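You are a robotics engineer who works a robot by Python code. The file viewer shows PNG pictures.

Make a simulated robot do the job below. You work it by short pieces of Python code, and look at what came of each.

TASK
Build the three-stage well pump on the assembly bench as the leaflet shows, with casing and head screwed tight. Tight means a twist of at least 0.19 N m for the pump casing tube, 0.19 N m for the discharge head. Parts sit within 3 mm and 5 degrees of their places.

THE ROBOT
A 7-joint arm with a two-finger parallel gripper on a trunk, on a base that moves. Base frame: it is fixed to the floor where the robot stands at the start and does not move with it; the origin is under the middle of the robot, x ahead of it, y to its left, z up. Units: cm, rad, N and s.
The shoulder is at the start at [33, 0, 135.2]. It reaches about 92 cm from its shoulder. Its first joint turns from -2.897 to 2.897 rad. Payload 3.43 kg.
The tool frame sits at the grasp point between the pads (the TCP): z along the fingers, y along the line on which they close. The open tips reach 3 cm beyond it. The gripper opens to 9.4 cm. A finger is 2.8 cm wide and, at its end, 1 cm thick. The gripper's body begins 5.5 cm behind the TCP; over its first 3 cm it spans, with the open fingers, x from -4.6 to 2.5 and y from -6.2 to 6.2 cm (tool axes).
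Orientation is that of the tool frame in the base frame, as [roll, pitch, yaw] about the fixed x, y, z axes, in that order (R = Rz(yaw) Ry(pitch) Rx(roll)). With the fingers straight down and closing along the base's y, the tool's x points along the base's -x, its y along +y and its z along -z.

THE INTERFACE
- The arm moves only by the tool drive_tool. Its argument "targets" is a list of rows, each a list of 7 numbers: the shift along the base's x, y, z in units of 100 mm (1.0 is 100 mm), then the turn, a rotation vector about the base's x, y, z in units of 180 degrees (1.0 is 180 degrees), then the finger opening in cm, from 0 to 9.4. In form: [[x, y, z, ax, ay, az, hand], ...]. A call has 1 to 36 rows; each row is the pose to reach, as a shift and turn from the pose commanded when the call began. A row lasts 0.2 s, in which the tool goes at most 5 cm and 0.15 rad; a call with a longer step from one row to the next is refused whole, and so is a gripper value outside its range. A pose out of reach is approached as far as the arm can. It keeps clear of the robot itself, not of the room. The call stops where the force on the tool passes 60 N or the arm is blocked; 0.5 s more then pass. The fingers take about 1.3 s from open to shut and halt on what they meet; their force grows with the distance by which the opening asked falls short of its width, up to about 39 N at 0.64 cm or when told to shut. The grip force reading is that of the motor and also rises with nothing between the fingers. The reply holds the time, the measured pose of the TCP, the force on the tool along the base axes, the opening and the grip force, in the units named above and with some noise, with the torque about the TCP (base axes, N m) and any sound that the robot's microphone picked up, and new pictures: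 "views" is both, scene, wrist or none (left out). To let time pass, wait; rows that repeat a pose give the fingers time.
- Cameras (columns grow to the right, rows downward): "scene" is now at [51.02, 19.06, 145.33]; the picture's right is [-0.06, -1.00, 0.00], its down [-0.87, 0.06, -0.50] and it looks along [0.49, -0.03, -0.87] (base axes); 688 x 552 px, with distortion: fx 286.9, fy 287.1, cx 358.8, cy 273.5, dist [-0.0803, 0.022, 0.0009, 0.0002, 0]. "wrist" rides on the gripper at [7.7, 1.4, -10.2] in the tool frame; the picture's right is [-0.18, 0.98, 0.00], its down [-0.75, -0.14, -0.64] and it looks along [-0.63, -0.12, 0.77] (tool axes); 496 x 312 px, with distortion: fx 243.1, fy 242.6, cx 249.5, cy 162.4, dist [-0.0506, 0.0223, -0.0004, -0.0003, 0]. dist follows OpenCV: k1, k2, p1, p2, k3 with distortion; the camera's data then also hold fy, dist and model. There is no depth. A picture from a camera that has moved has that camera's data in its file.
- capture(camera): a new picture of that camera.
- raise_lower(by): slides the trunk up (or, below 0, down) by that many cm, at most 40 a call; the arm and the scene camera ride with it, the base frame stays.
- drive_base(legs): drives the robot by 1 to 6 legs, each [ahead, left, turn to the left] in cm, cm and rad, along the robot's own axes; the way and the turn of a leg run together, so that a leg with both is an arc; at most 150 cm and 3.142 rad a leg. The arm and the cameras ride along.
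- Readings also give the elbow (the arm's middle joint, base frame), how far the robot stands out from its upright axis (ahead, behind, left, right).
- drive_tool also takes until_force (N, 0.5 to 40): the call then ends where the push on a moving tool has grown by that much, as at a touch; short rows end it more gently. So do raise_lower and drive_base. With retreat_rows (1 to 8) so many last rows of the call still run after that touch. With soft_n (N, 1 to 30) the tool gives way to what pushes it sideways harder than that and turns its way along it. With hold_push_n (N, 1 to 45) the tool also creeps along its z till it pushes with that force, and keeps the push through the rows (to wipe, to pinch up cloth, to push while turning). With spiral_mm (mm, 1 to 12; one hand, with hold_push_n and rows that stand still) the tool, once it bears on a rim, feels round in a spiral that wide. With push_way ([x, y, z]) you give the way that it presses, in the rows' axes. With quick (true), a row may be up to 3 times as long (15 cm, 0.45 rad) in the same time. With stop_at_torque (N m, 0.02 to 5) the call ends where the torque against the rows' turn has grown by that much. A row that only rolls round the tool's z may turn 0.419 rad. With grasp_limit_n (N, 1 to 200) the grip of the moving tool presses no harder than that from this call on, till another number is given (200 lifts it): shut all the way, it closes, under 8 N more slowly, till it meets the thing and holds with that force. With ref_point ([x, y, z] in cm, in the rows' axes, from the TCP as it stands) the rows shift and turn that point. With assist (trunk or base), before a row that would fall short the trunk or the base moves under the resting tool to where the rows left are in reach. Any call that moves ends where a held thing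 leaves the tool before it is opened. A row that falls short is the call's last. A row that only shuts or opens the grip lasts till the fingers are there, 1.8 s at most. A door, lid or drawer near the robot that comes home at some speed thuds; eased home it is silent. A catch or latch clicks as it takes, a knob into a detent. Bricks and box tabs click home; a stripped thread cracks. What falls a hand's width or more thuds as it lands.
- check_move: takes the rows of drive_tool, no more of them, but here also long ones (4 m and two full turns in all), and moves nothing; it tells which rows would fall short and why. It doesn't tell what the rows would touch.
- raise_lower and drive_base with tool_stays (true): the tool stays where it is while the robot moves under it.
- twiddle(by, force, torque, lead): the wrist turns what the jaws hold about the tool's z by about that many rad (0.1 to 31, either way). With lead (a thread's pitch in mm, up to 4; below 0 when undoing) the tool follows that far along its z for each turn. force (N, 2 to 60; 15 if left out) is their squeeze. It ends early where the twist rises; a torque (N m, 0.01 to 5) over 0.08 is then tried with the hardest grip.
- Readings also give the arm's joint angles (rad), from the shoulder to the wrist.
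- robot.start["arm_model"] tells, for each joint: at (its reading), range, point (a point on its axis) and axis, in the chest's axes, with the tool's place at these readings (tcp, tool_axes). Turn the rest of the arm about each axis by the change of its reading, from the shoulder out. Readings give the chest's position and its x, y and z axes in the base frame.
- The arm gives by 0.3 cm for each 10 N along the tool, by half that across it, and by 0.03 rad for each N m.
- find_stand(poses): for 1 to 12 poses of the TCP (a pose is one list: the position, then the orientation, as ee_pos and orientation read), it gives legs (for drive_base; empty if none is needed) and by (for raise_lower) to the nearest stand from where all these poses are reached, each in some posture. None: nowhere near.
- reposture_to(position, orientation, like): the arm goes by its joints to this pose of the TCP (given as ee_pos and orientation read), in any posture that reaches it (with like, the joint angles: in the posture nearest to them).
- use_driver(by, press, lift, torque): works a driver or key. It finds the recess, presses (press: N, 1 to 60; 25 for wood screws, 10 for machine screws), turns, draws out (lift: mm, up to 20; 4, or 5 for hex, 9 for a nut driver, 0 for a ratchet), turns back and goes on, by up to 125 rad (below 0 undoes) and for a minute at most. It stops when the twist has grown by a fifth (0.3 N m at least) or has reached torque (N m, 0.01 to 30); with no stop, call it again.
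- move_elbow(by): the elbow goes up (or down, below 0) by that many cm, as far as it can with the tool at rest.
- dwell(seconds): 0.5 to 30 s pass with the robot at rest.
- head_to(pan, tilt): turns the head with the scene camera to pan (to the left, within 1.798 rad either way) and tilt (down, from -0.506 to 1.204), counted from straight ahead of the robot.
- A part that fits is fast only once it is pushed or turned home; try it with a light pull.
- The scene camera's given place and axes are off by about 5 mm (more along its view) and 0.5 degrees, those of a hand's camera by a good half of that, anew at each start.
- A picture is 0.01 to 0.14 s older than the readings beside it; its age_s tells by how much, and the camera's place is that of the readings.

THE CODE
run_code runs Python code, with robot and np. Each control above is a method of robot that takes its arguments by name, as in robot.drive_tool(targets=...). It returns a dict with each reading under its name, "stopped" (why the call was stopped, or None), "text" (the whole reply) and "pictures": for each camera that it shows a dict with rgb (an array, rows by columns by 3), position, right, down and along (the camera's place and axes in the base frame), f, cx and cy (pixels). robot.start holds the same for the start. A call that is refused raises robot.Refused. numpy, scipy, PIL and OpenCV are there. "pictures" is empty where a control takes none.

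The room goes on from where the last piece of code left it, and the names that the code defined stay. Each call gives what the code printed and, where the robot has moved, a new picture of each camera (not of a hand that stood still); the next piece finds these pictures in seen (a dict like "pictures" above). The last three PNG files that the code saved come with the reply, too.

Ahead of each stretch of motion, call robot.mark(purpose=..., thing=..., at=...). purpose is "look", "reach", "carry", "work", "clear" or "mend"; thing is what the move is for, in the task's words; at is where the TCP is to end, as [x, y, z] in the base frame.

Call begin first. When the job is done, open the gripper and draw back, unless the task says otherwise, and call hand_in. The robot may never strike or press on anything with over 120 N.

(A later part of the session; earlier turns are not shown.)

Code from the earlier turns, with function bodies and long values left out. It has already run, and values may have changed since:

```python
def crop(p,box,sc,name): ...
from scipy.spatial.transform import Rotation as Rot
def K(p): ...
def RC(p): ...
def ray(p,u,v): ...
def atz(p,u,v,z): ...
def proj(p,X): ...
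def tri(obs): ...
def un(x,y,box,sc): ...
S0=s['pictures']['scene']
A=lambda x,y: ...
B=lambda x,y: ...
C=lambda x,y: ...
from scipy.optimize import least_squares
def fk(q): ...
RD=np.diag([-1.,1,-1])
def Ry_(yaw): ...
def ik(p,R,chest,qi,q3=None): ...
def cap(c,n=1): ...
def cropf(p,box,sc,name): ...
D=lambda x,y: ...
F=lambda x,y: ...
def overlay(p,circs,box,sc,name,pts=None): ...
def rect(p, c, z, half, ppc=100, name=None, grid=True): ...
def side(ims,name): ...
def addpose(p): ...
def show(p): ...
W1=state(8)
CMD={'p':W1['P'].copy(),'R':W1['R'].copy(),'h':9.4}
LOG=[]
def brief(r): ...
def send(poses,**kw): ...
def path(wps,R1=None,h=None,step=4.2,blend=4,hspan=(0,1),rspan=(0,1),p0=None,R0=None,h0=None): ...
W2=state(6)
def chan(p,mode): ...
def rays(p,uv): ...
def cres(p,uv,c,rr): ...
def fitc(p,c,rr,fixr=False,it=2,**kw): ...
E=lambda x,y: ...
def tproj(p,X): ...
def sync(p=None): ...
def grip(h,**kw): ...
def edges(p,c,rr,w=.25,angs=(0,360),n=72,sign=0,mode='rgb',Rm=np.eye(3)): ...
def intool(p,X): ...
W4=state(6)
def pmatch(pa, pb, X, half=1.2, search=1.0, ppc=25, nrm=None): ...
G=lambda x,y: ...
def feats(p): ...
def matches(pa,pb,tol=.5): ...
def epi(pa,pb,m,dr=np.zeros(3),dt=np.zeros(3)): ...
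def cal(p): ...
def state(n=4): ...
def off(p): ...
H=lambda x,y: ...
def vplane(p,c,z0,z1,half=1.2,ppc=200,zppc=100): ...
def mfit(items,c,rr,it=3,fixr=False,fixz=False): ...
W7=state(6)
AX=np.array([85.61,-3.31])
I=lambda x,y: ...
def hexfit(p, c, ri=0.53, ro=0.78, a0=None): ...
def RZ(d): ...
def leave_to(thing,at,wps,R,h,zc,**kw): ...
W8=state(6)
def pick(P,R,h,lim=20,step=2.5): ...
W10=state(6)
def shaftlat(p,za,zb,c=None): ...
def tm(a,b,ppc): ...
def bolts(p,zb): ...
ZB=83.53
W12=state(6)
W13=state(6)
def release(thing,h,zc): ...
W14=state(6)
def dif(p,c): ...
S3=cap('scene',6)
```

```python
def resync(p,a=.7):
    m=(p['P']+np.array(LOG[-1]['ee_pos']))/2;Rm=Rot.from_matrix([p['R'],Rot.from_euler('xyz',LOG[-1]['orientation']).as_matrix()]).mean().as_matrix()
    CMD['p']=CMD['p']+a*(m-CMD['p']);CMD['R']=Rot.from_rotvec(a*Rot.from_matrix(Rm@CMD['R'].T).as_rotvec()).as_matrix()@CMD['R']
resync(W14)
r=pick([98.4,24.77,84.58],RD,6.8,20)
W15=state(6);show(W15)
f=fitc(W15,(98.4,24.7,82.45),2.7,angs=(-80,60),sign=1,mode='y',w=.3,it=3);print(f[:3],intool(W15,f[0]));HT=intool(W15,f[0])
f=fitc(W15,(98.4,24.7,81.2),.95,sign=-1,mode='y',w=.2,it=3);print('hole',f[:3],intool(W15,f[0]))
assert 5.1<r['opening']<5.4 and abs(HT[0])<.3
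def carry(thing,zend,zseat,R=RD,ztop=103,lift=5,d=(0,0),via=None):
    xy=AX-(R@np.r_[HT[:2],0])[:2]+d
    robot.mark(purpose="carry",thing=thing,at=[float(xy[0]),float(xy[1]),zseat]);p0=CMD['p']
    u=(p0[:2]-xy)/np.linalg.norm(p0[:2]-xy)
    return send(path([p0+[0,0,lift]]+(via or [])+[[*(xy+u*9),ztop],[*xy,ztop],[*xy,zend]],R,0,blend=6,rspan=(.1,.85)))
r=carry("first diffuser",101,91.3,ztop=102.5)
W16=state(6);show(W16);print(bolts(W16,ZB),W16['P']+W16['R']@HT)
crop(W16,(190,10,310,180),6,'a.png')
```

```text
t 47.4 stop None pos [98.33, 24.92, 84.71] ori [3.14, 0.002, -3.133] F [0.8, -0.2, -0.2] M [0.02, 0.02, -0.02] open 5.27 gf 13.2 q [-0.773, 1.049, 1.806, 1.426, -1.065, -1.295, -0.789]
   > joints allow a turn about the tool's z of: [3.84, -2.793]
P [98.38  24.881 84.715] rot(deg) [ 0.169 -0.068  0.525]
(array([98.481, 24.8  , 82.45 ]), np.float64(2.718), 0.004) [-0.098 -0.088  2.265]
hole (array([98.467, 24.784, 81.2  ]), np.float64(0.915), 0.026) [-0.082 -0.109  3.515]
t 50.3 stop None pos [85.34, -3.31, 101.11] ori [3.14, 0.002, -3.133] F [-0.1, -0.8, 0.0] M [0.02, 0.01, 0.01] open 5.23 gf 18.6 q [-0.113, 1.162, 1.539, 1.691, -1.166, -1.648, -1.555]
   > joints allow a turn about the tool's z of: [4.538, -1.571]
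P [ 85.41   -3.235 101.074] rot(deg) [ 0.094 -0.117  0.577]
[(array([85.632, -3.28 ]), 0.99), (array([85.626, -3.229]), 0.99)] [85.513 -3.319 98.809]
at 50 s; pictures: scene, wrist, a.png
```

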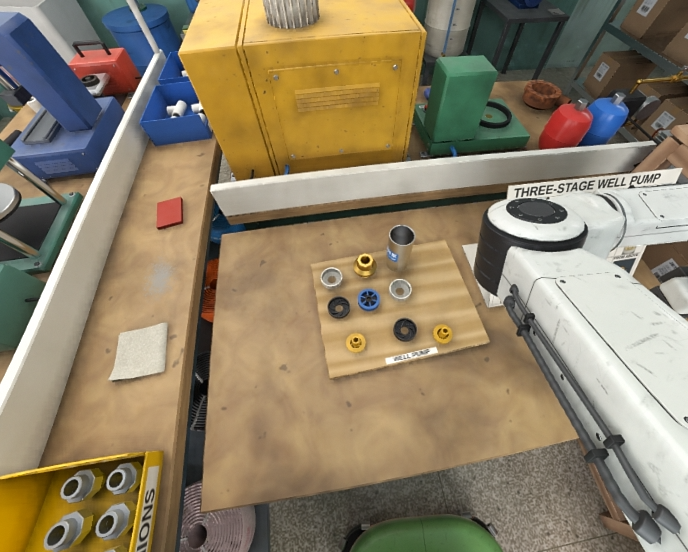

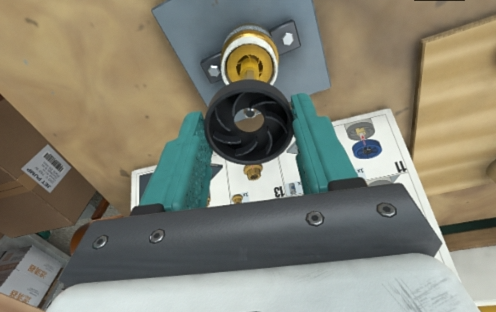

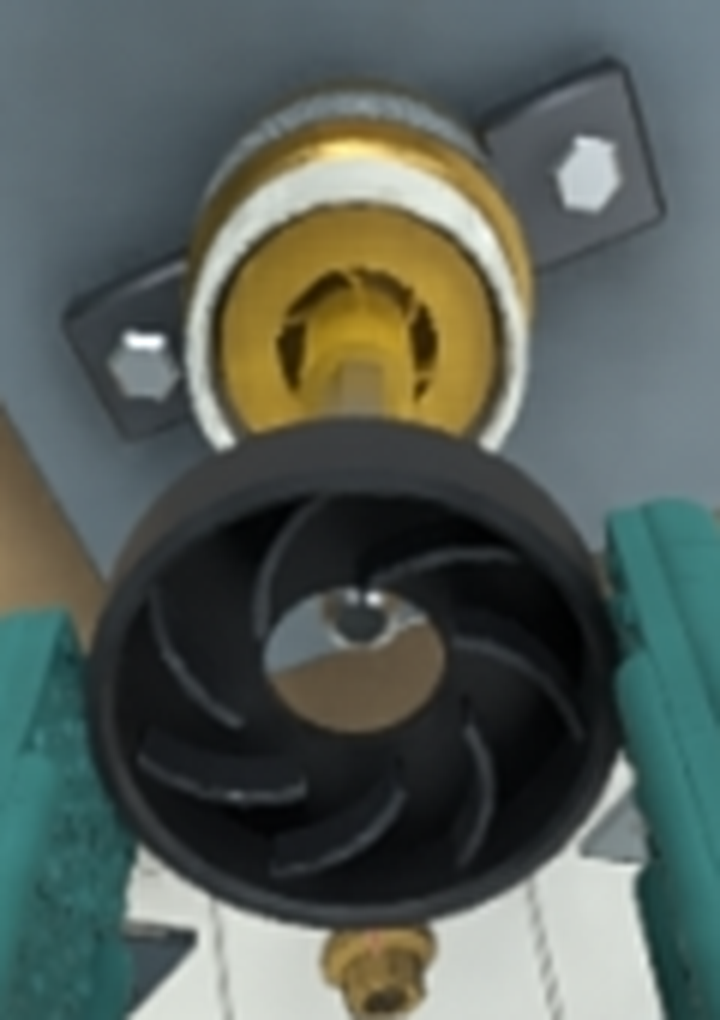

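```python
def axis_in(p):
    b=[x for x,v in bolts(p,ZB) if v>.93];return np.mean(b,0) if b else AX
def down(xy,zs,zend,fast=.5,slow=.2,R=None,**kw):
    z=CMD['p'][2];ps=[];p0=CMD['p'][:2].copy();R=CMD['R'] if R is None else R;i=0
    while z>zend+1e-6:
        i+=1;z=max(zend,z-(fast if z-fast>=zs else slow));ps.append((np.r_[p0+(np.array(xy)-p0)*min(1,i/2),z],R,0))
    return send(ps,**kw)
d=axis_in(W16)-(W16['P']+W16['R']@HT)[:2];print(d)
r=down(CMD['p'][:2]+d,93.3,91.05,until_force=4)
W17=state(6);show(W17);print(bolts(W17,ZB),W17['P']+W17['R']@HT)
crop(W17,(190,30,310,200),6,'a.png')
```

```text
[0.116 0.064]
t 56.0 stop None pos [85.61, -3.28, 91.41] ori [3.138, 0.002, -3.133] F [0.5, 0.6, 3.9] M [0.06, 0.03, -0.02] open 5.23 gf 18.6 q [-0.119, 1.035, 1.639, 1.552, -1.031, -1.504, -1.471]
   > joints allow a turn about the tool's z of: [4.538, -2.094]
P [85.636 -3.255 91.461] rot(deg) [ 0.156 -0.105  0.494]
[(array([85.733, -3.294]), 0.98), (array([85.708, -3.303]), 0.83)] [85.739 -3.337 89.195]
at 56 s; pictures: scene, wrist, a.png
```

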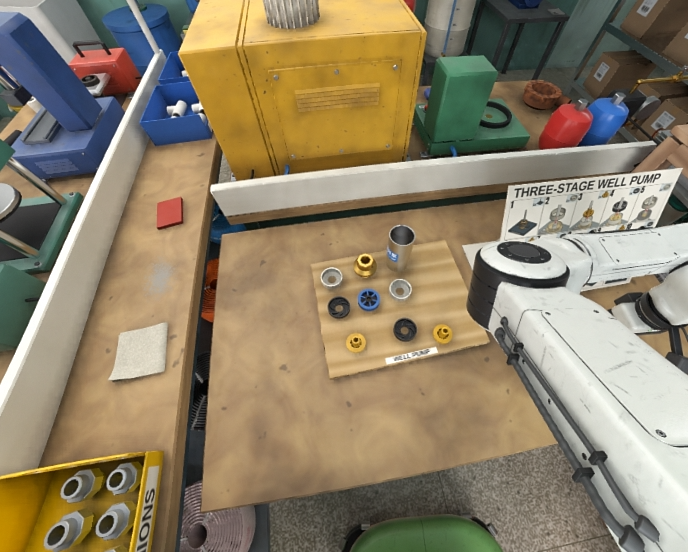

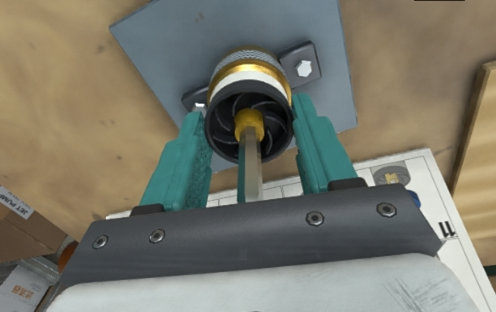

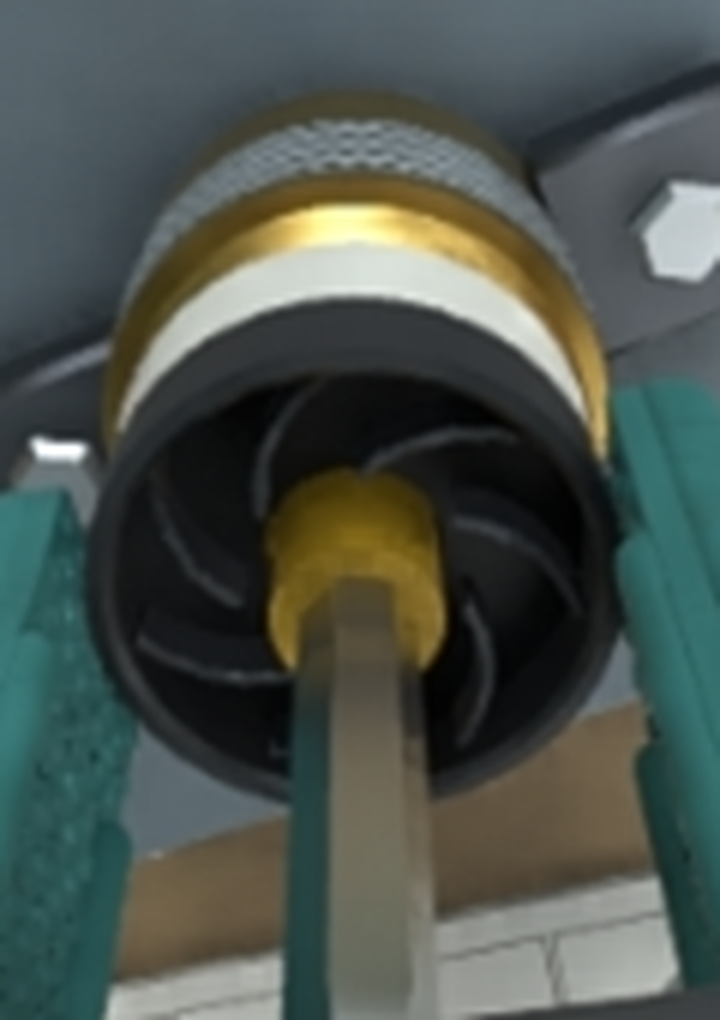

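```python
side([rect(p,(110.7,36.3),93.1,4,55) for p in (W1,W2,S0)],'a.png')
kw=dict(w=.3,sign=-1,mode='b')
print(mfit([(W1,dict(kw,angs=(-30,130))),(W14,dict(kw,angs=(-40,120)))],(102.1,36.6,82.9),2.7))
print(fitc(W14,(102.1,36.6,82.9),2.7,angs=(-40,120),it=3,**kw)[:3])
S4=cap('scene',8);crop(S4,(305,215,495,385),6,'b.png')
crop(W14,(400,130,496,260),8,'c.png')
```

```text
(array([102.392,  37.009,  82.725,   2.702]), 0.018, [32, 32])
(array([102.214,  36.863,  82.9  ]), np.float64(2.715), 0.006)
at 56 s; pictures: a.png, b.png, c.png
```

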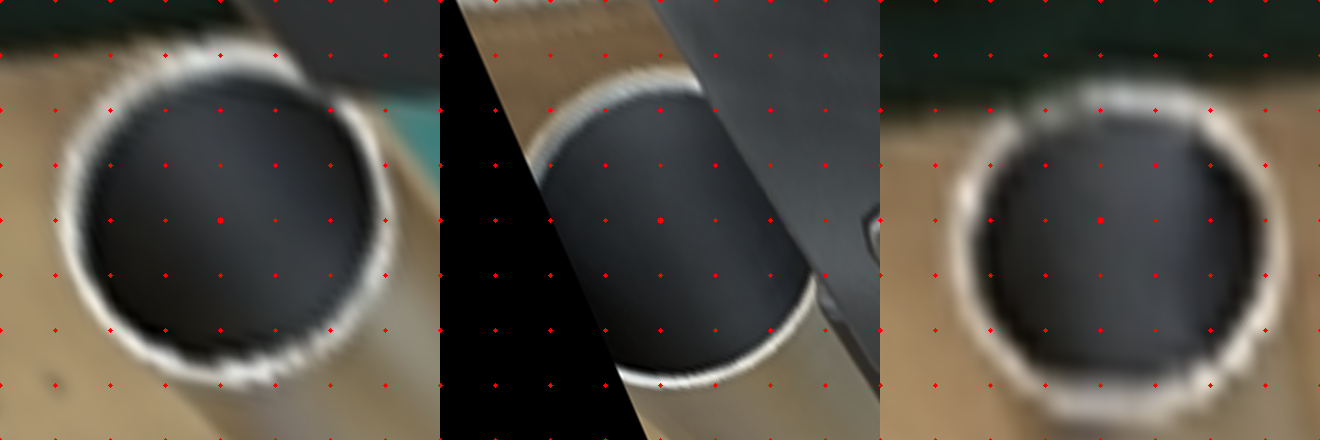

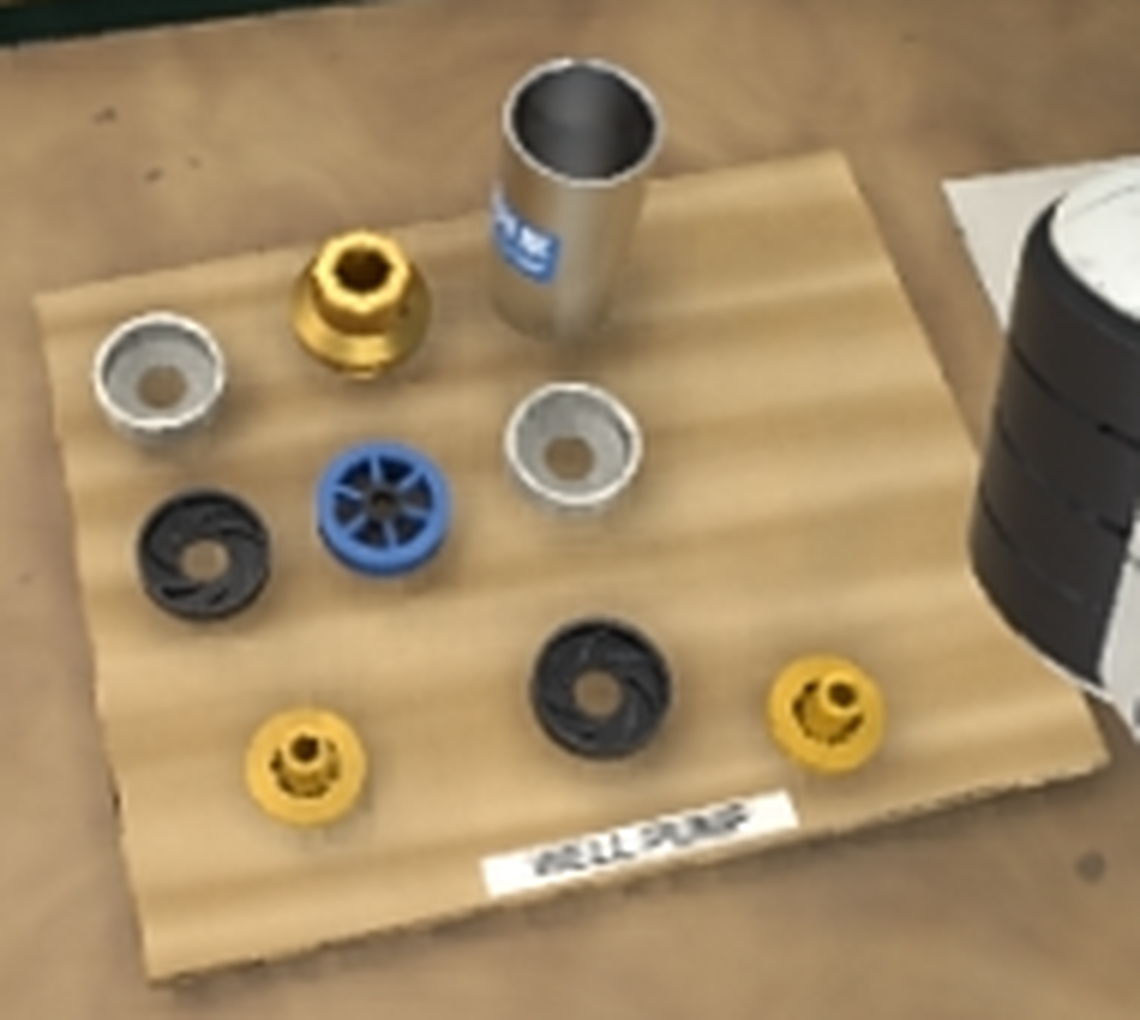

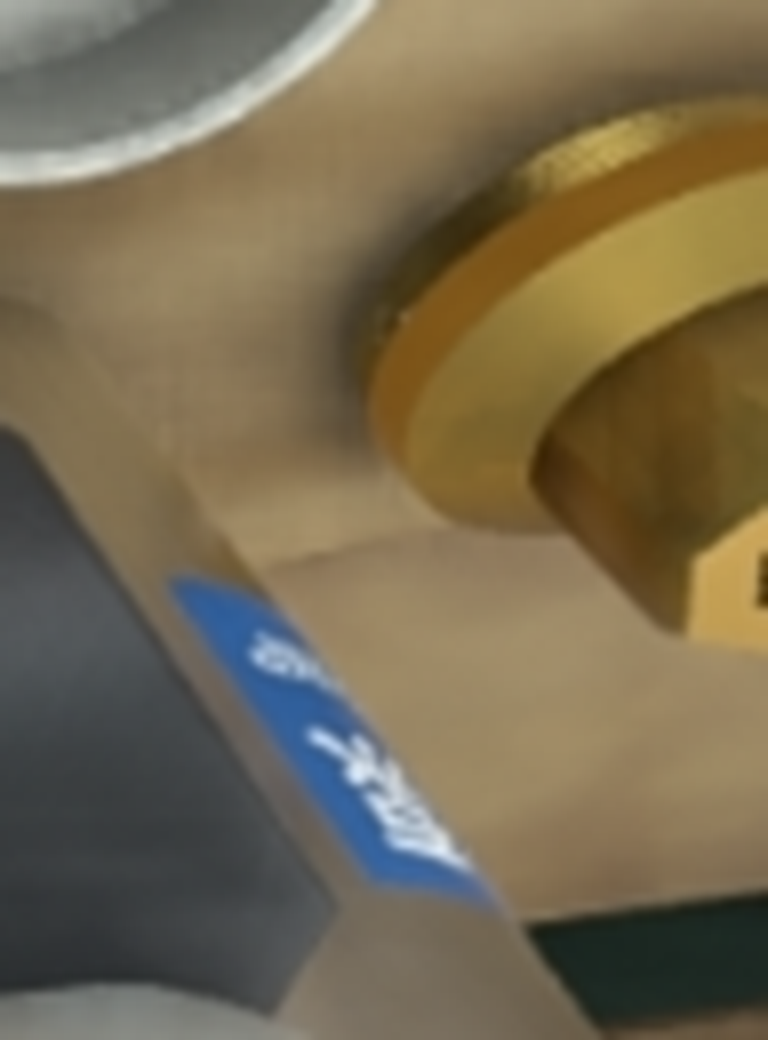

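```python
release("first diffuser",6.3,101)
resync(state(1))
r=leave_to("second stage bowl",[102.2,36.9,84.65],[[98,31,96],[101.7,36.9,88]],RD,6.7,103,rspan=(0,.5),hspan=(0,.2))
W18=state(6);show(W18)
def bowlfit(p,c,zt=82.9):
    f=fitc(p,(*c,zt),2.7,sign=-1,mode='b',angs=(-80,65),w=.3,it=3);g=fitc(p,(*c,zt-1.6),2.7,sign=-1,mode='b',angs=(115,240),w=.3,it=3);h=fitc(p,(*c,zt-1.6),1.09,sign=1,mode='b',w=.3,it=3)
    for n,x in(('rim',f),('bot',g),('hole',h)): print(n,x[:3],intool(p,x[0]))
    return f,g,h
bowlfit(W18,(102.2,36.85))
S3=cap('scene',6);crop(S3,(525,300,640,395),8,'b.png')
```

```text
t 56.8 stop None pos [85.59, -3.36, 91.28] ori [3.138, 0.002, -3.133] F [0.0, 0.0, 0.5] M [0.01, -0.02, 0.01] open 6.34 gf 0.0 q [-0.117, 1.033, 1.639, 1.548, -1.031, -1.503, -1.47]
   > mean force: [0.4, 0.36, 1.81]
   > joints allow a turn about the tool's z of: [4.538, -2.094]
t 60.4 stop None pos [101.68, 36.7, 87.82] ori [-3.141, -0.002, 3.138] F [0.3, -0.3, 0.9] M [-0.02, -0.02, 0.0] open 6.67 gf 0.1 q [-0.944, 1.126, 1.765, 1.342, -1.168, -1.3, -0.489]
   > joints allow a turn about the tool's z of: [3.491, -2.967]
P [101.751  36.782  87.774] rot(deg) [-0.11   0.065 -0.136]
rim (array([102.258,  36.736,  82.9  ]), np.float64(2.697), 0.004) [-0.512 -0.035  4.873]
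bot (array([102.246,  36.735,  81.3  ]), np.float64(2.701), 0.006) [-0.502 -0.033  6.473]
hole (array([102.281,  36.728,  81.3  ]), np.float64(1.095), 0.003) [-0.538 -0.041  6.473]
at 60 s; pictures: scene, wrist, b.png
```

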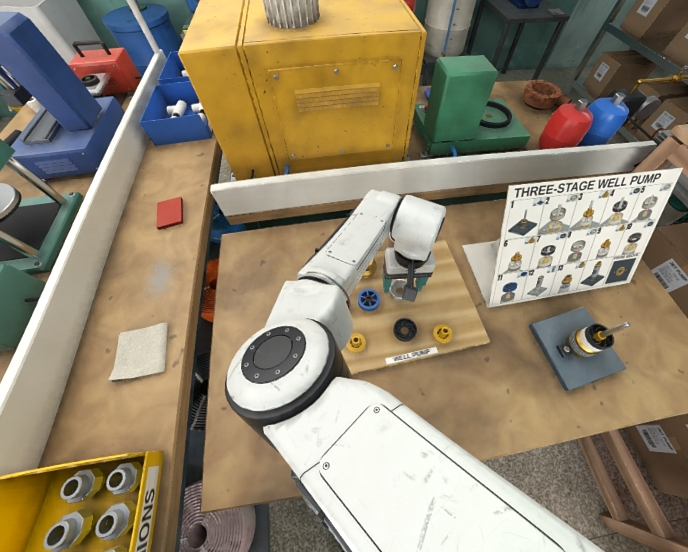

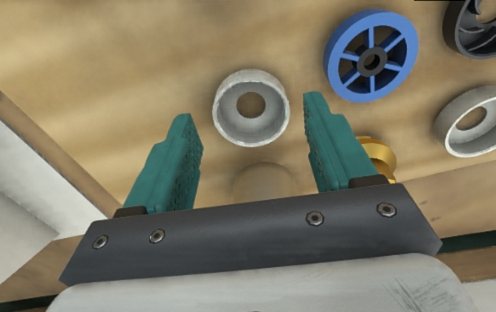

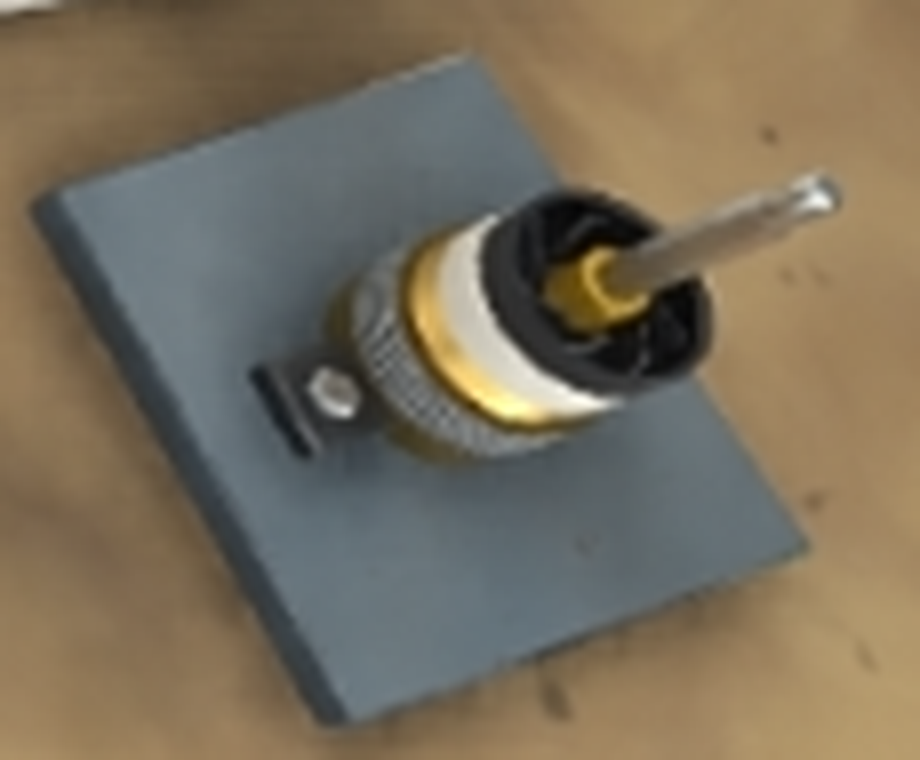

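```python
resync(W18)
r=pick([102.15,36.8,84.75],RD,6.6,20)
W19=state(6);show(W19)
f,g,h=bowlfit(W19,(102.25,36.75));HT=intool(W19,g[0])
assert 5.1<r['opening']<5.4 and abs(HT[0])<.3
def carry(thing,zend,zseat,R=RD,ztop=103,lift=(0,0,5),d=(0,0),via=None):
    xy=AX-(R@np.r_[HT[:2],0])[:2]+d
    robot.mark(purpose="carry",thing=thing,at=[float(xy[0]),float(xy[1]),zseat]);p0=CMD['p']
    u=(p0[:2]-xy)/np.linalg.norm(p0[:2]-xy)
    return send(path([p0+lift]+(via or [])+[[*(xy+u*9),ztop],[*xy,ztop],[*xy,zend]],R,0,blend=6,rspan=(.1,.85)))
r=carry("second stage bowl",101,92.6,ztop=102.5,lift=(-.4,0,5))
W20=state(6);show(W20);print(bolts(W20,ZB),W20['P']+W20['R']@HT)
g=fitc(W20,W20['P']+W20['R']@HT,2.7,sign=-1,mode='b',angs=(115,240));print(g[:3])
crop(W20,(190,10,310,180),6,'a.png')
```

```text
t 62.4 stop None pos [102.07, 36.75, 84.85] ori [-3.141, -0.002, 3.138] F [0.3, -1.3, 1.5] M [0.01, 0.0, 0.0] open 5.23 gf 19.4 q [-0.911, 1.094, 1.787, 1.25, -1.166, -1.241, -0.45]
   > joints allow a turn about the tool's z of: [3.491, -2.967]
P [102.238  36.894  84.722] rot(deg) [-0.131  0.081 -0.163]
rim (array([102.338,  36.813,  82.9  ]), np.float64(2.668), 0.008) [-0.103 -0.077  1.822]
bot (array([102.296,  36.814,  81.3  ]), np.float64(2.692), 0.004) [-0.064 -0.072  3.422]
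hole (array([102.345,  36.806,  81.3  ]), np.float64(1.093), 0.005) [-0.112 -0.08   3.422]
t 65.7 stop None pos [85.66, -3.12, 101.04] ori [3.141, 0.001, -3.141] F [-0.4, 0.6, 0.0] M [0.01, 0.01, 0.02] open 5.23 gf 18.4 q [-0.122, 1.162, 1.541, 1.689, -1.166, -1.646, -1.538]
   > joints allow a turn about the tool's z of: [4.538, -1.571]
P [ 85.767  -3.053 101.033] rot(deg) [ 0.044 -0.175 -0.006]
[(array([85.794, -3.328]), 0.99), (array([85.797, -3.306]), 0.99)] [85.841 -3.122 97.61 ]
(array([85.792, -3.118, 97.61 ]), np.float64(2.663), 0.005)
at 66 s; pictures: scene, wrist, a.png
```

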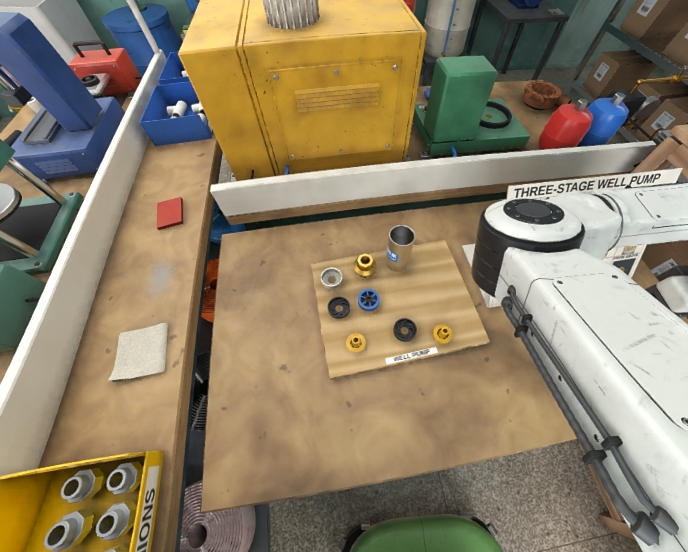

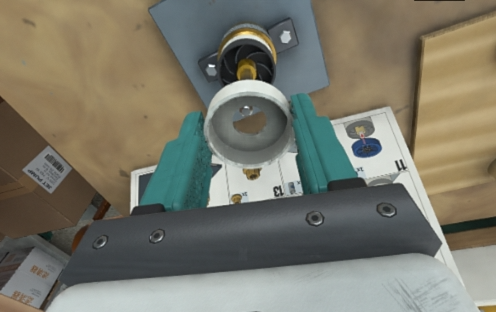

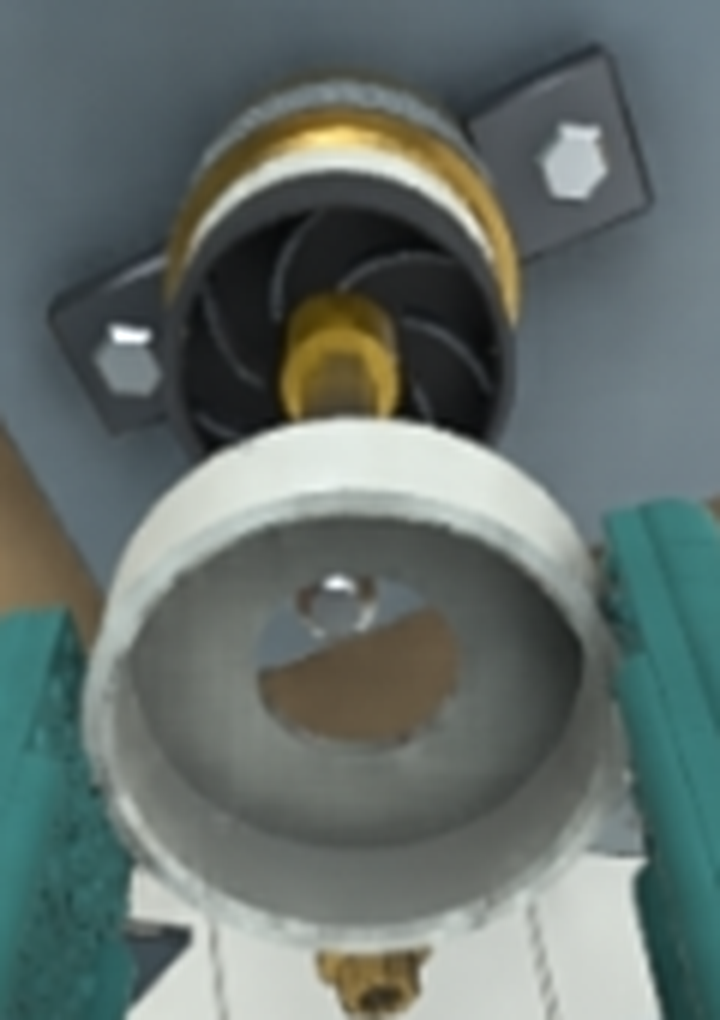

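```python
r=down(CMD['p'][:2]+[-.03,-.18],93.4,92.25,until_force=4)
W21=state(6);show(W21);print(bolts(W21,ZB),W21['P']+W21['R']@HT)
crop(W21,(190,30,310,200),6,'a.png')
```

```text
t 70.5 stop stopped in row 22: the force on the tool changed by as much as was asked; the commanded pose now lies on the row's line, as far along as the tool got pos [85.42, -3.23, 92.76] ori [-3.14, -0.001, -3.141] F [0.0, -0.1, 1.5] M [-0.01, 0.0, -0.02] open 5.23 gf 19.0 q [-0.12, 1.056, 1.63, 1.578, -1.054, -1.522, -1.478]
   > joints allow a turn about the tool's z of: [4.538, -2.094]
   > stopped in row 22: the force on the tool changed by as much as was asked; the commanded pose now lies on the row's line, as far along as the tool got
P [85.538 -3.215 92.827] rot(deg) [ 0.092 -0.066 -0.014]
[(array([85.738, -3.26 ]), 0.99), (array([85.695, -3.317]), 0.7)] [85.605 -3.282 89.404]
at 70 s; pictures: scene, wrist, a.png
```

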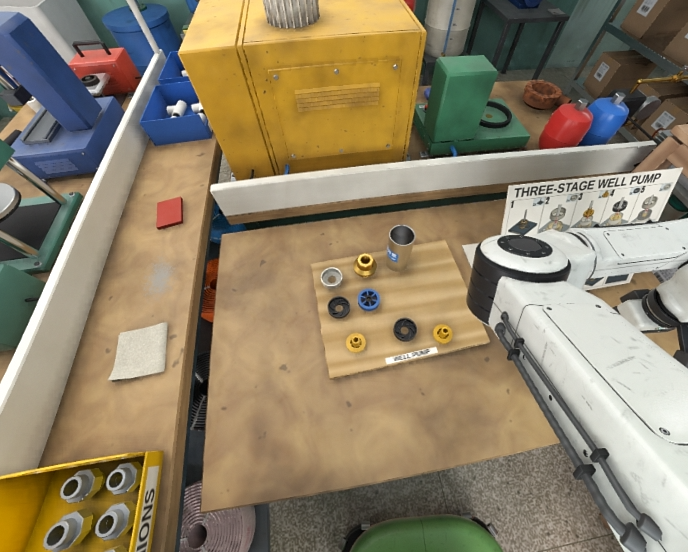

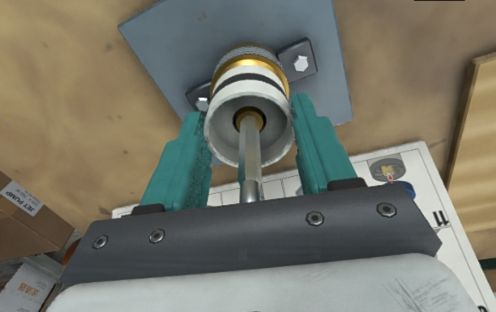

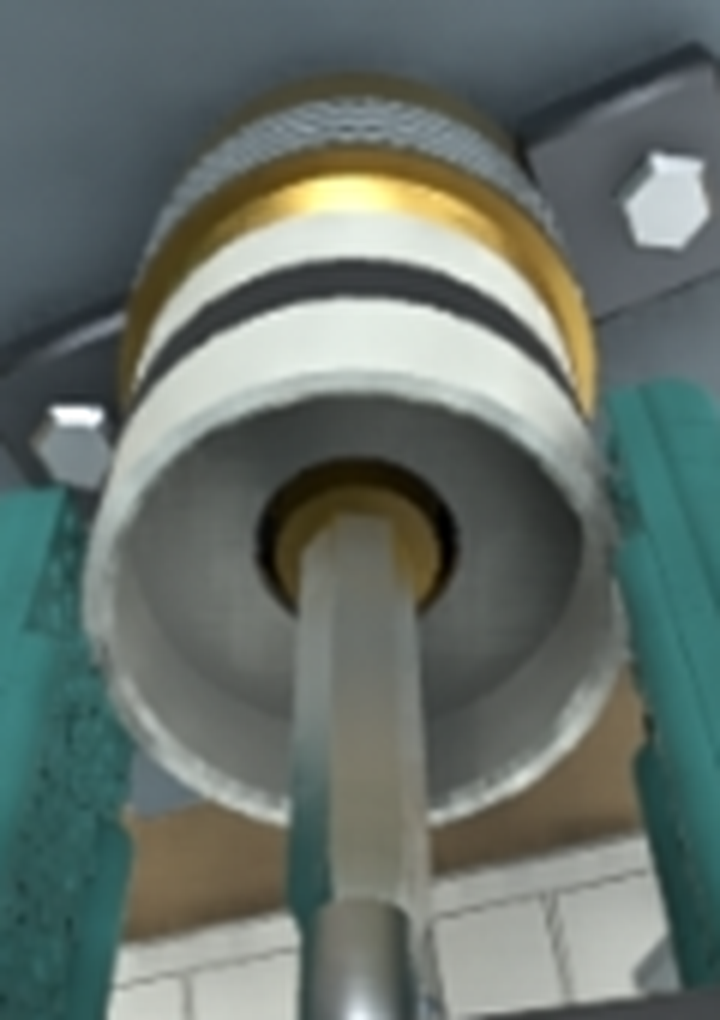

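```python
def bands(p,zs,ax=None,rr=2.705):
    ax=axis_in(p) if ax is None else ax
    for z,sg in zs:
        c=np.r_[ax,z]
        for k in range(3):
            uv=edges(p,c,rr,w=.2,sign=sg,mode='b',angs=(125,215),n=180)
            o=least_squares(lambda v:cres(p,uv,[ax[0],v[0],v[1]],rr),c[1:],loss='soft_l1',f_scale=.02);c[1:]=o.x
        o2=least_squares(lambda v:cres(p,uv,v,rr),c,loss='soft_l1',f_scale=.02)
        print(z,'fixed x',c,round(np.std(o.fun),4),'free',o2.x)
bands(W21,[(86.4,-1),(88,1),(89.25,-1)]);bands(W17,[(86.4,-1),(88,1)]);bands(W7,[(86.4,-1)])
f,g,h=bowlfit(W21,(85.65,-3.28),90.9)
print('hub',fitc(W21,(85.7,-3.28,89.45),.85,w=.12,sign=-1,mode='g',angs=(60,280),it=3)[:3])
print('hub',fitc(W17,(85.7,-3.28,89.45),.85,w=.12,sign=-1,mode='g',angs=(60,280),it=3)[:3])
side([rect(W7,(85.63,-3.3),86.6,1.6,150),rect(W21,(85.7,-3.28),89.4,1.6,150)],'a.png')
```

```text
86.4 fixed x [85.738 -3.317 86.29 ] 0.0226 free [85.719 -3.313 86.354]
88 fixed x [85.738 -3.331 87.91 ] 0.0047 free [85.712 -3.327 87.987]
89.25 fixed x [85.738 -3.303 89.04 ] 0.0069 free [85.638 -3.286 89.317]
86.4 fixed x [85.733 -3.339 86.297] 0.0369 free [85.815 -3.351 86.035]
88 fixed x [85.733 -3.344 87.916] 0.005 free [85.71  -3.34  87.981]
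86.4 fixed x [85.652 -3.308 86.309] 0.0509 free [85.745 -3.321 86.011]
rim (array([85.717, -3.295, 90.9  ]), np.float64(2.691), 0.009) [-0.177 -0.083  1.927]
bot (array([85.628, -3.29 , 89.3  ]), np.float64(2.692), 0.005) [-0.087 -0.081  3.527]
hole (array([85.713, -3.306, 89.3  ]), np.float64(1.094), 0.005) [-0.171 -0.097  3.527]
hub (array([85.742, -3.304, 89.45 ]), np.float64(0.875), 0.006)
hub (array([85.737, -3.333, 89.45 ]), np.float64(0.884), 0.008)
at 70 s; pictures: a.png
```

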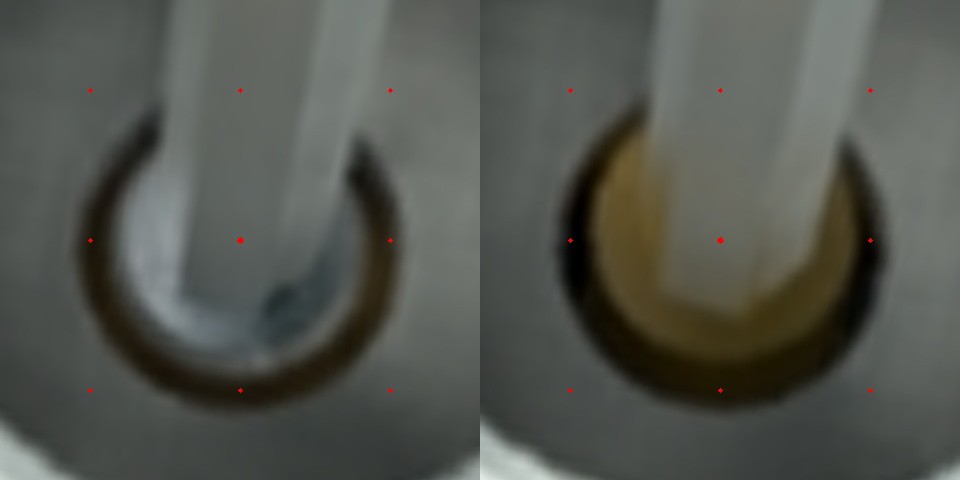

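```python
release("second stage bowl",6.3,101)
W22=state(4);bands(W22,[(86.4,-1),(88,1),(89.2,-1)]);f=fitc(W22,(85.7,-3.3,90.8),2.7,angs=[(-70,-25),(5,60)]);print(f[:3]);resync(W22)
r=leave_to("second impeller",[90.6,28.2,85.85],[[90,23,96],[90.6,28.2,89]],RZ(-10.8),3.3,103,rspan=(.25,.95),hspan=(.3,.7))
W23=state(6);show(W23)
print(hexfit(W23,(90.6,28.15,83.9)))
S3=cap('scene',6);crop(S3,(525,300,640,395),8,'b.png')
```

```text
t 71.2 stop None pos [85.44, -3.23, 92.71] ori [-3.14, -0.001, -3.141] F [0.3, -0.9, 0.3] M [0.02, -0.01, -0.02] open 6.32 gf 0.0 q [-0.12, 1.056, 1.632, 1.578, -1.054, -1.522, -1.477]
   > mean force: [-0.11, -0.04, 0.54]
   > joints allow a turn about the tool's z of: [4.538, -2.094]
86.4 fixed x [85.748 -3.321 86.284] 0.0362 free [85.727 -3.317 86.356]
88 fixed x [85.748 -3.331 87.909] 0.0048 free [85.728 -3.327 87.97 ]
89.2 fixed x [85.748 -3.306 89.054] 0.0071 free [85.642 -3.287 89.349]
(array([85.784, -3.311, 90.8  ]), np.float64(2.73), 0.006)
t 74.3 stop None pos [90.45, 28.11, 88.76] ori [3.137, -0.001, 2.957] F [0.8, -0.7, 0.2] M [0.02, 0.02, 0.01] open 3.32 gf 0.1 q [-0.986, 1.152, 1.941, 1.787, -1.066, -1.337, -0.745]
   > joints allow a turn about the tool's z of: [4.014, -3.142]
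P [90.712 28.179 88.649] rot(deg) [  0.182   0.122 -10.735]
(array([90.635, 28.196, 83.9  ]), np.float64(1.2), np.float64(0.499))
at 74 s; pictures: scene, wrist, b.png
```

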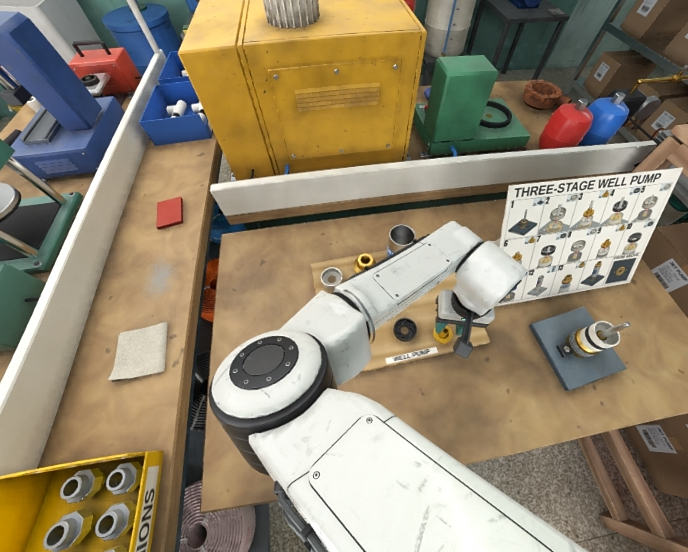

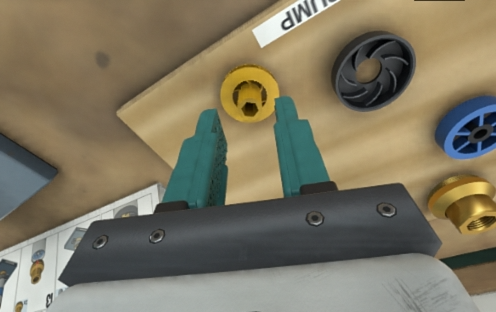

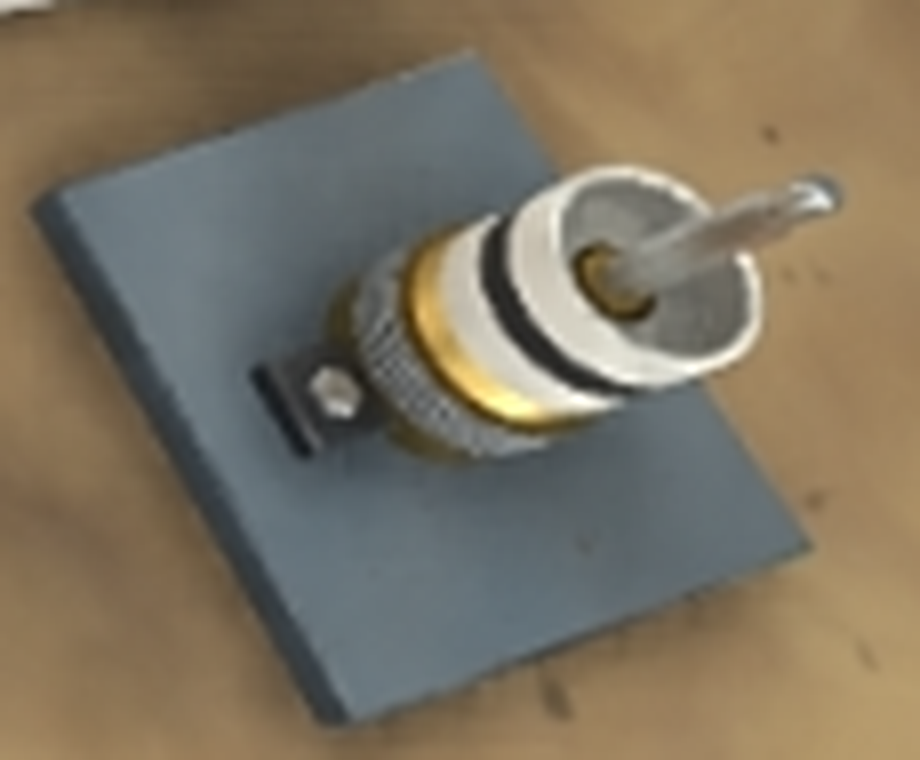

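```python
SS={'bowl2':S3}
E8=lambda x,y:un(x,y,(525,300),8)
print(atz(S3,*E8(576,303),88),atz(S3,*E8(655,276),90.8))
resync(W23,.9)
r=pick([90.55,28.2,85.75],RZ(-11),3.0,25)
W24=state(6);show(W24)
f=hexfit(W24,(90.6,28.2,83.9));HT=intool(W24,f[0]);print(f,HT);HT[1]=-.06
assert 1.45<r['opening']<1.7 and abs(HT[0])<.3
r=carry("second impeller",102,94.2,R=RZ(.3),ztop=103.5)
W25=state(6);show(W25);print(bolts(W25,ZB),W25['P']+W25['R']@HT)
f=fitc(W25,W25['P']+[0,0,-4.7],2.2,sign=-1,mode='y',angs=(120,240),fixr=True);print(f[:3],intool(W25,f[0]))
crop(W25,(200,10,300,150),7,'a.png')
```

```text
[85.186 -3.144 88.   ] [85.024 -3.103 90.8  ]
t 76.1 stop None pos [90.66, 28.32, 85.91] ori [-3.135, -0.002, 2.945] F [0.5, 0.2, 0.3] M [0.02, 0.0, 0.01] open 1.57 gf 21.6 q [-0.983, 1.121, 1.977, 1.723, -1.047, -1.279, -0.709]
   > joints allow a turn about the tool's z of: [4.014, -3.142]
P [90.776 28.306 85.81 ] rot(deg) [ -0.345   0.06  -11.115]
(array([90.701, 28.21 , 83.9  ]), np.float64(58.1), np.float64(0.487)) [ 0.053 -0.097  1.911]
t 78.9 stop None pos [85.56, -3.3, 102.2] ori [-3.139, -0.001, -3.139] F [0.2, -0.2, 0.2] M [0.03, 0.0, 0.0] open 1.57 gf 22.8 q [-0.115, 1.169, 1.513, 1.7, -1.176, -1.672, -1.546]
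   > joints allow a turn about the tool's z of: [4.538, -1.571]
P [ 85.607  -3.233 102.298] rot(deg) [-0.182 -0.097  0.145]
[(array([85.706, -3.298]), 0.99), (array([85.67 , -3.359]), 0.74)] [ 85.557  -3.299 100.387]
(array([85.712, -3.315, 97.25 ]), 2.2, 0.005) [-0.096 -0.067  5.048]
at 79 s; pictures: scene, wrist, a.png
```

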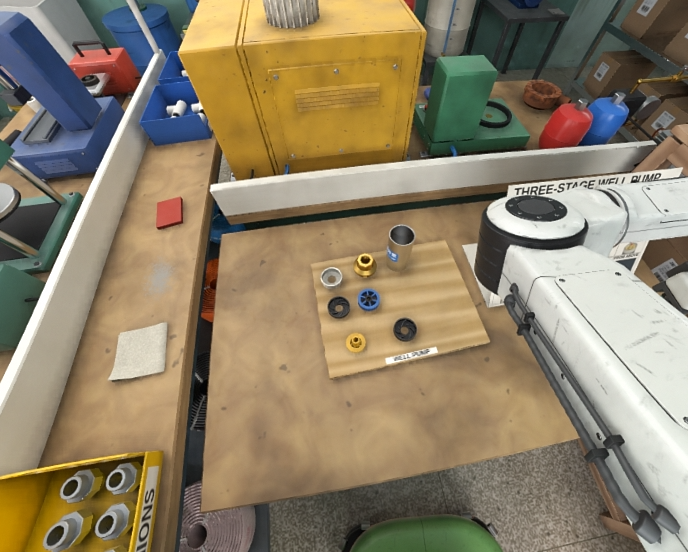

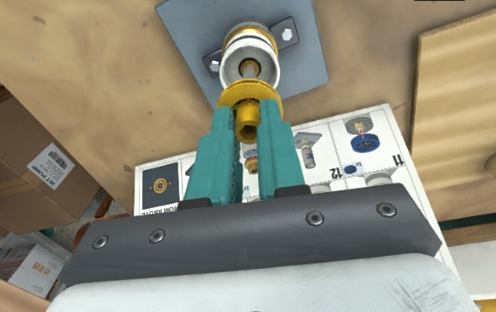

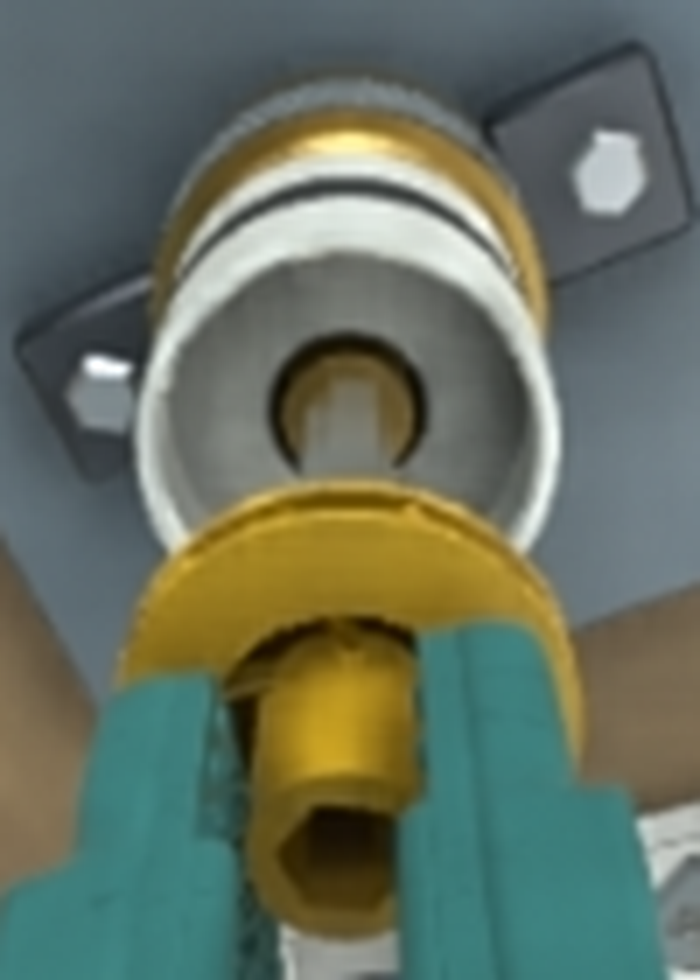

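```python
r=down(CMD['p'][:2]+[.10,.02],94.8,93.75,fast=.35,until_force=4)
W26=state(6);show(W26);print(bolts(W26,ZB),W26['P']+W26['R']@[.04,-.08,4.75])
crop(W26,(200,20,300,170),7,'a.png')
```

```text
t 82.0 stop stopped in row 13: the force on the tool changed by as much as was asked; the commanded pose now lies on the row's line, as far along as the tool got pos [85.65, -3.22, 98.25] ori [-3.139, -0.001, -3.139] F [0.2, -0.3, 0.0] M [0.0, 0.08, 0.02] open 1.59 gf 22.8 q [-0.122, 1.122, 1.567, 1.656, -1.126, -1.609, -1.517]
   > joints allow a turn about the tool's z of: [4.538, -1.745]
   > stopped in row 13: the force on the tool changed by as much as was asked; the commanded pose now lies on the row's line, as far along as the tool got
P [85.791 -3.265 98.222] rot(deg) [-0.184  0.093  0.062]
[(array([85.738, -3.361]), 0.99), (array([85.72 , -3.322]), 0.73)] [85.743 -3.36  93.472]
at 82 s; pictures: scene, wrist, a.png
```

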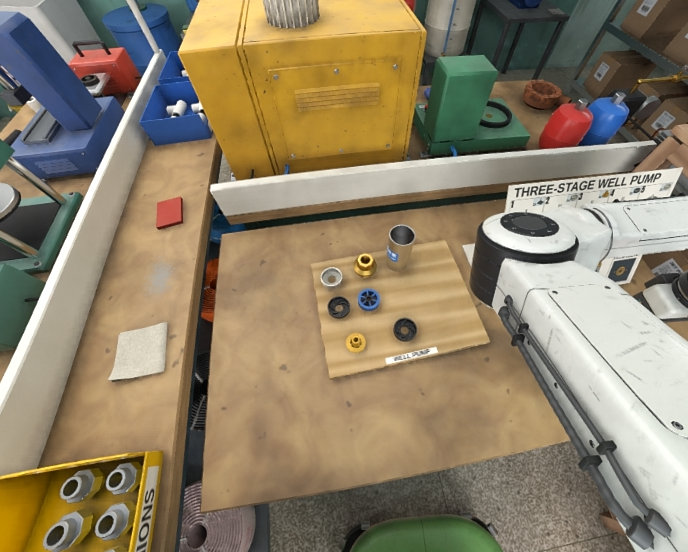

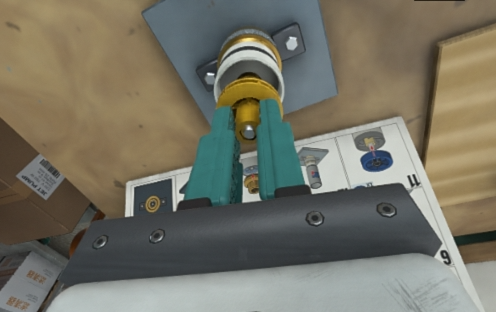

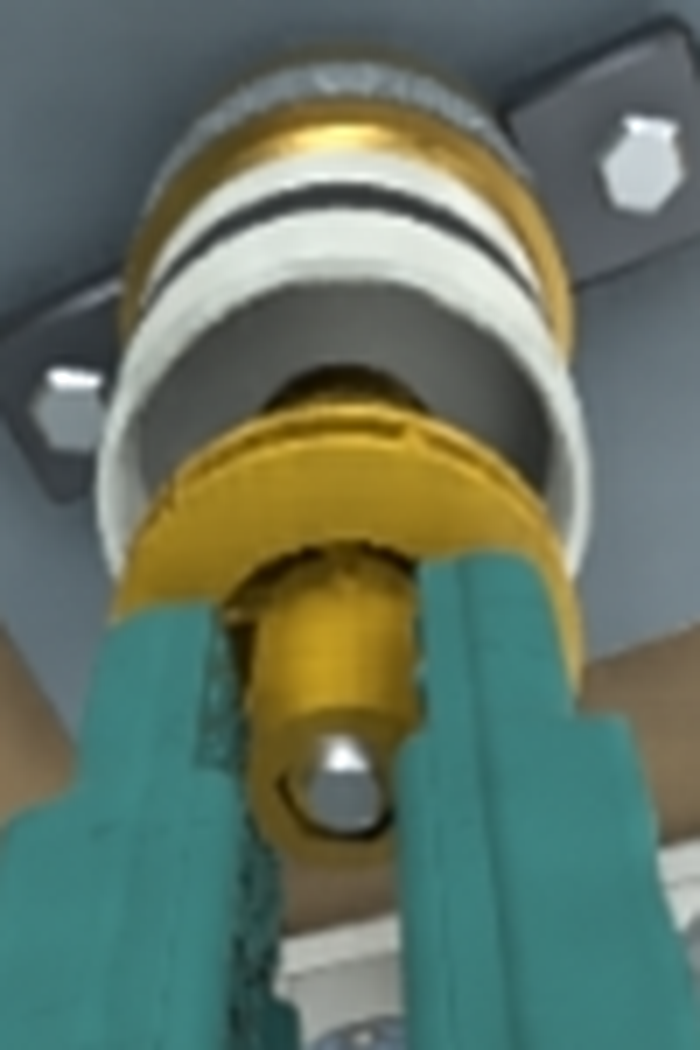

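```python
r=down(CMD['p'][:2],94.8,93.7,fast=.4,until_force=5)
W27=state(6);show(W27);print(bolts(W27,ZB),W27['P']+W27['R']@[.04,-.08,4.75])
crop(W27,(190,30,310,200),6,'a.png')
kw=dict(sign=1,mode='y',w=.35,it=4)
print(fitc(W23,(92.1,36.7,82.45),2.7,angs=(-50,120),**kw)[:3],fitc(W8,(92.1,36.7,82.45),2.7,angs=(-30,140),**kw)[:3])
```

```text
t 83.5 stop stopped in row 4: the force on the tool changed by as much as was asked; the commanded pose now lies on the row's line, as far along as the tool got pos [85.7, -3.22, 97.29] ori [-3.14, -0.004, 3.141] F [-3.2, 1.7, -1.1] M [0.01, 0.11, -0.01] open 1.59 gf 22.6 q [-0.122, 1.107, 1.574, 1.641, -1.11, -1.599, -1.506]
   > joints allow a turn about the tool's z of: [4.538, -1.745]
   > stopped in row 4: the force on the tool changed by as much as was asked; the commanded pose now lies on the row's line, as far along as the tool got
P [85.699 -3.166 97.253] rot(deg) [-0.121  0.224  0.114]
[(array([85.706, -3.243]), 0.97), (array([85.667, -3.2  ]), 0.82)] [85.64  -3.256 92.503]
(array([92.161, 36.885, 82.45 ]), np.float64(2.686), 0.004) (array([92.052, 36.988, 82.45 ]), np.float64(2.698), 0.004)
at 83 s; pictures: scene, wrist, a.png
```

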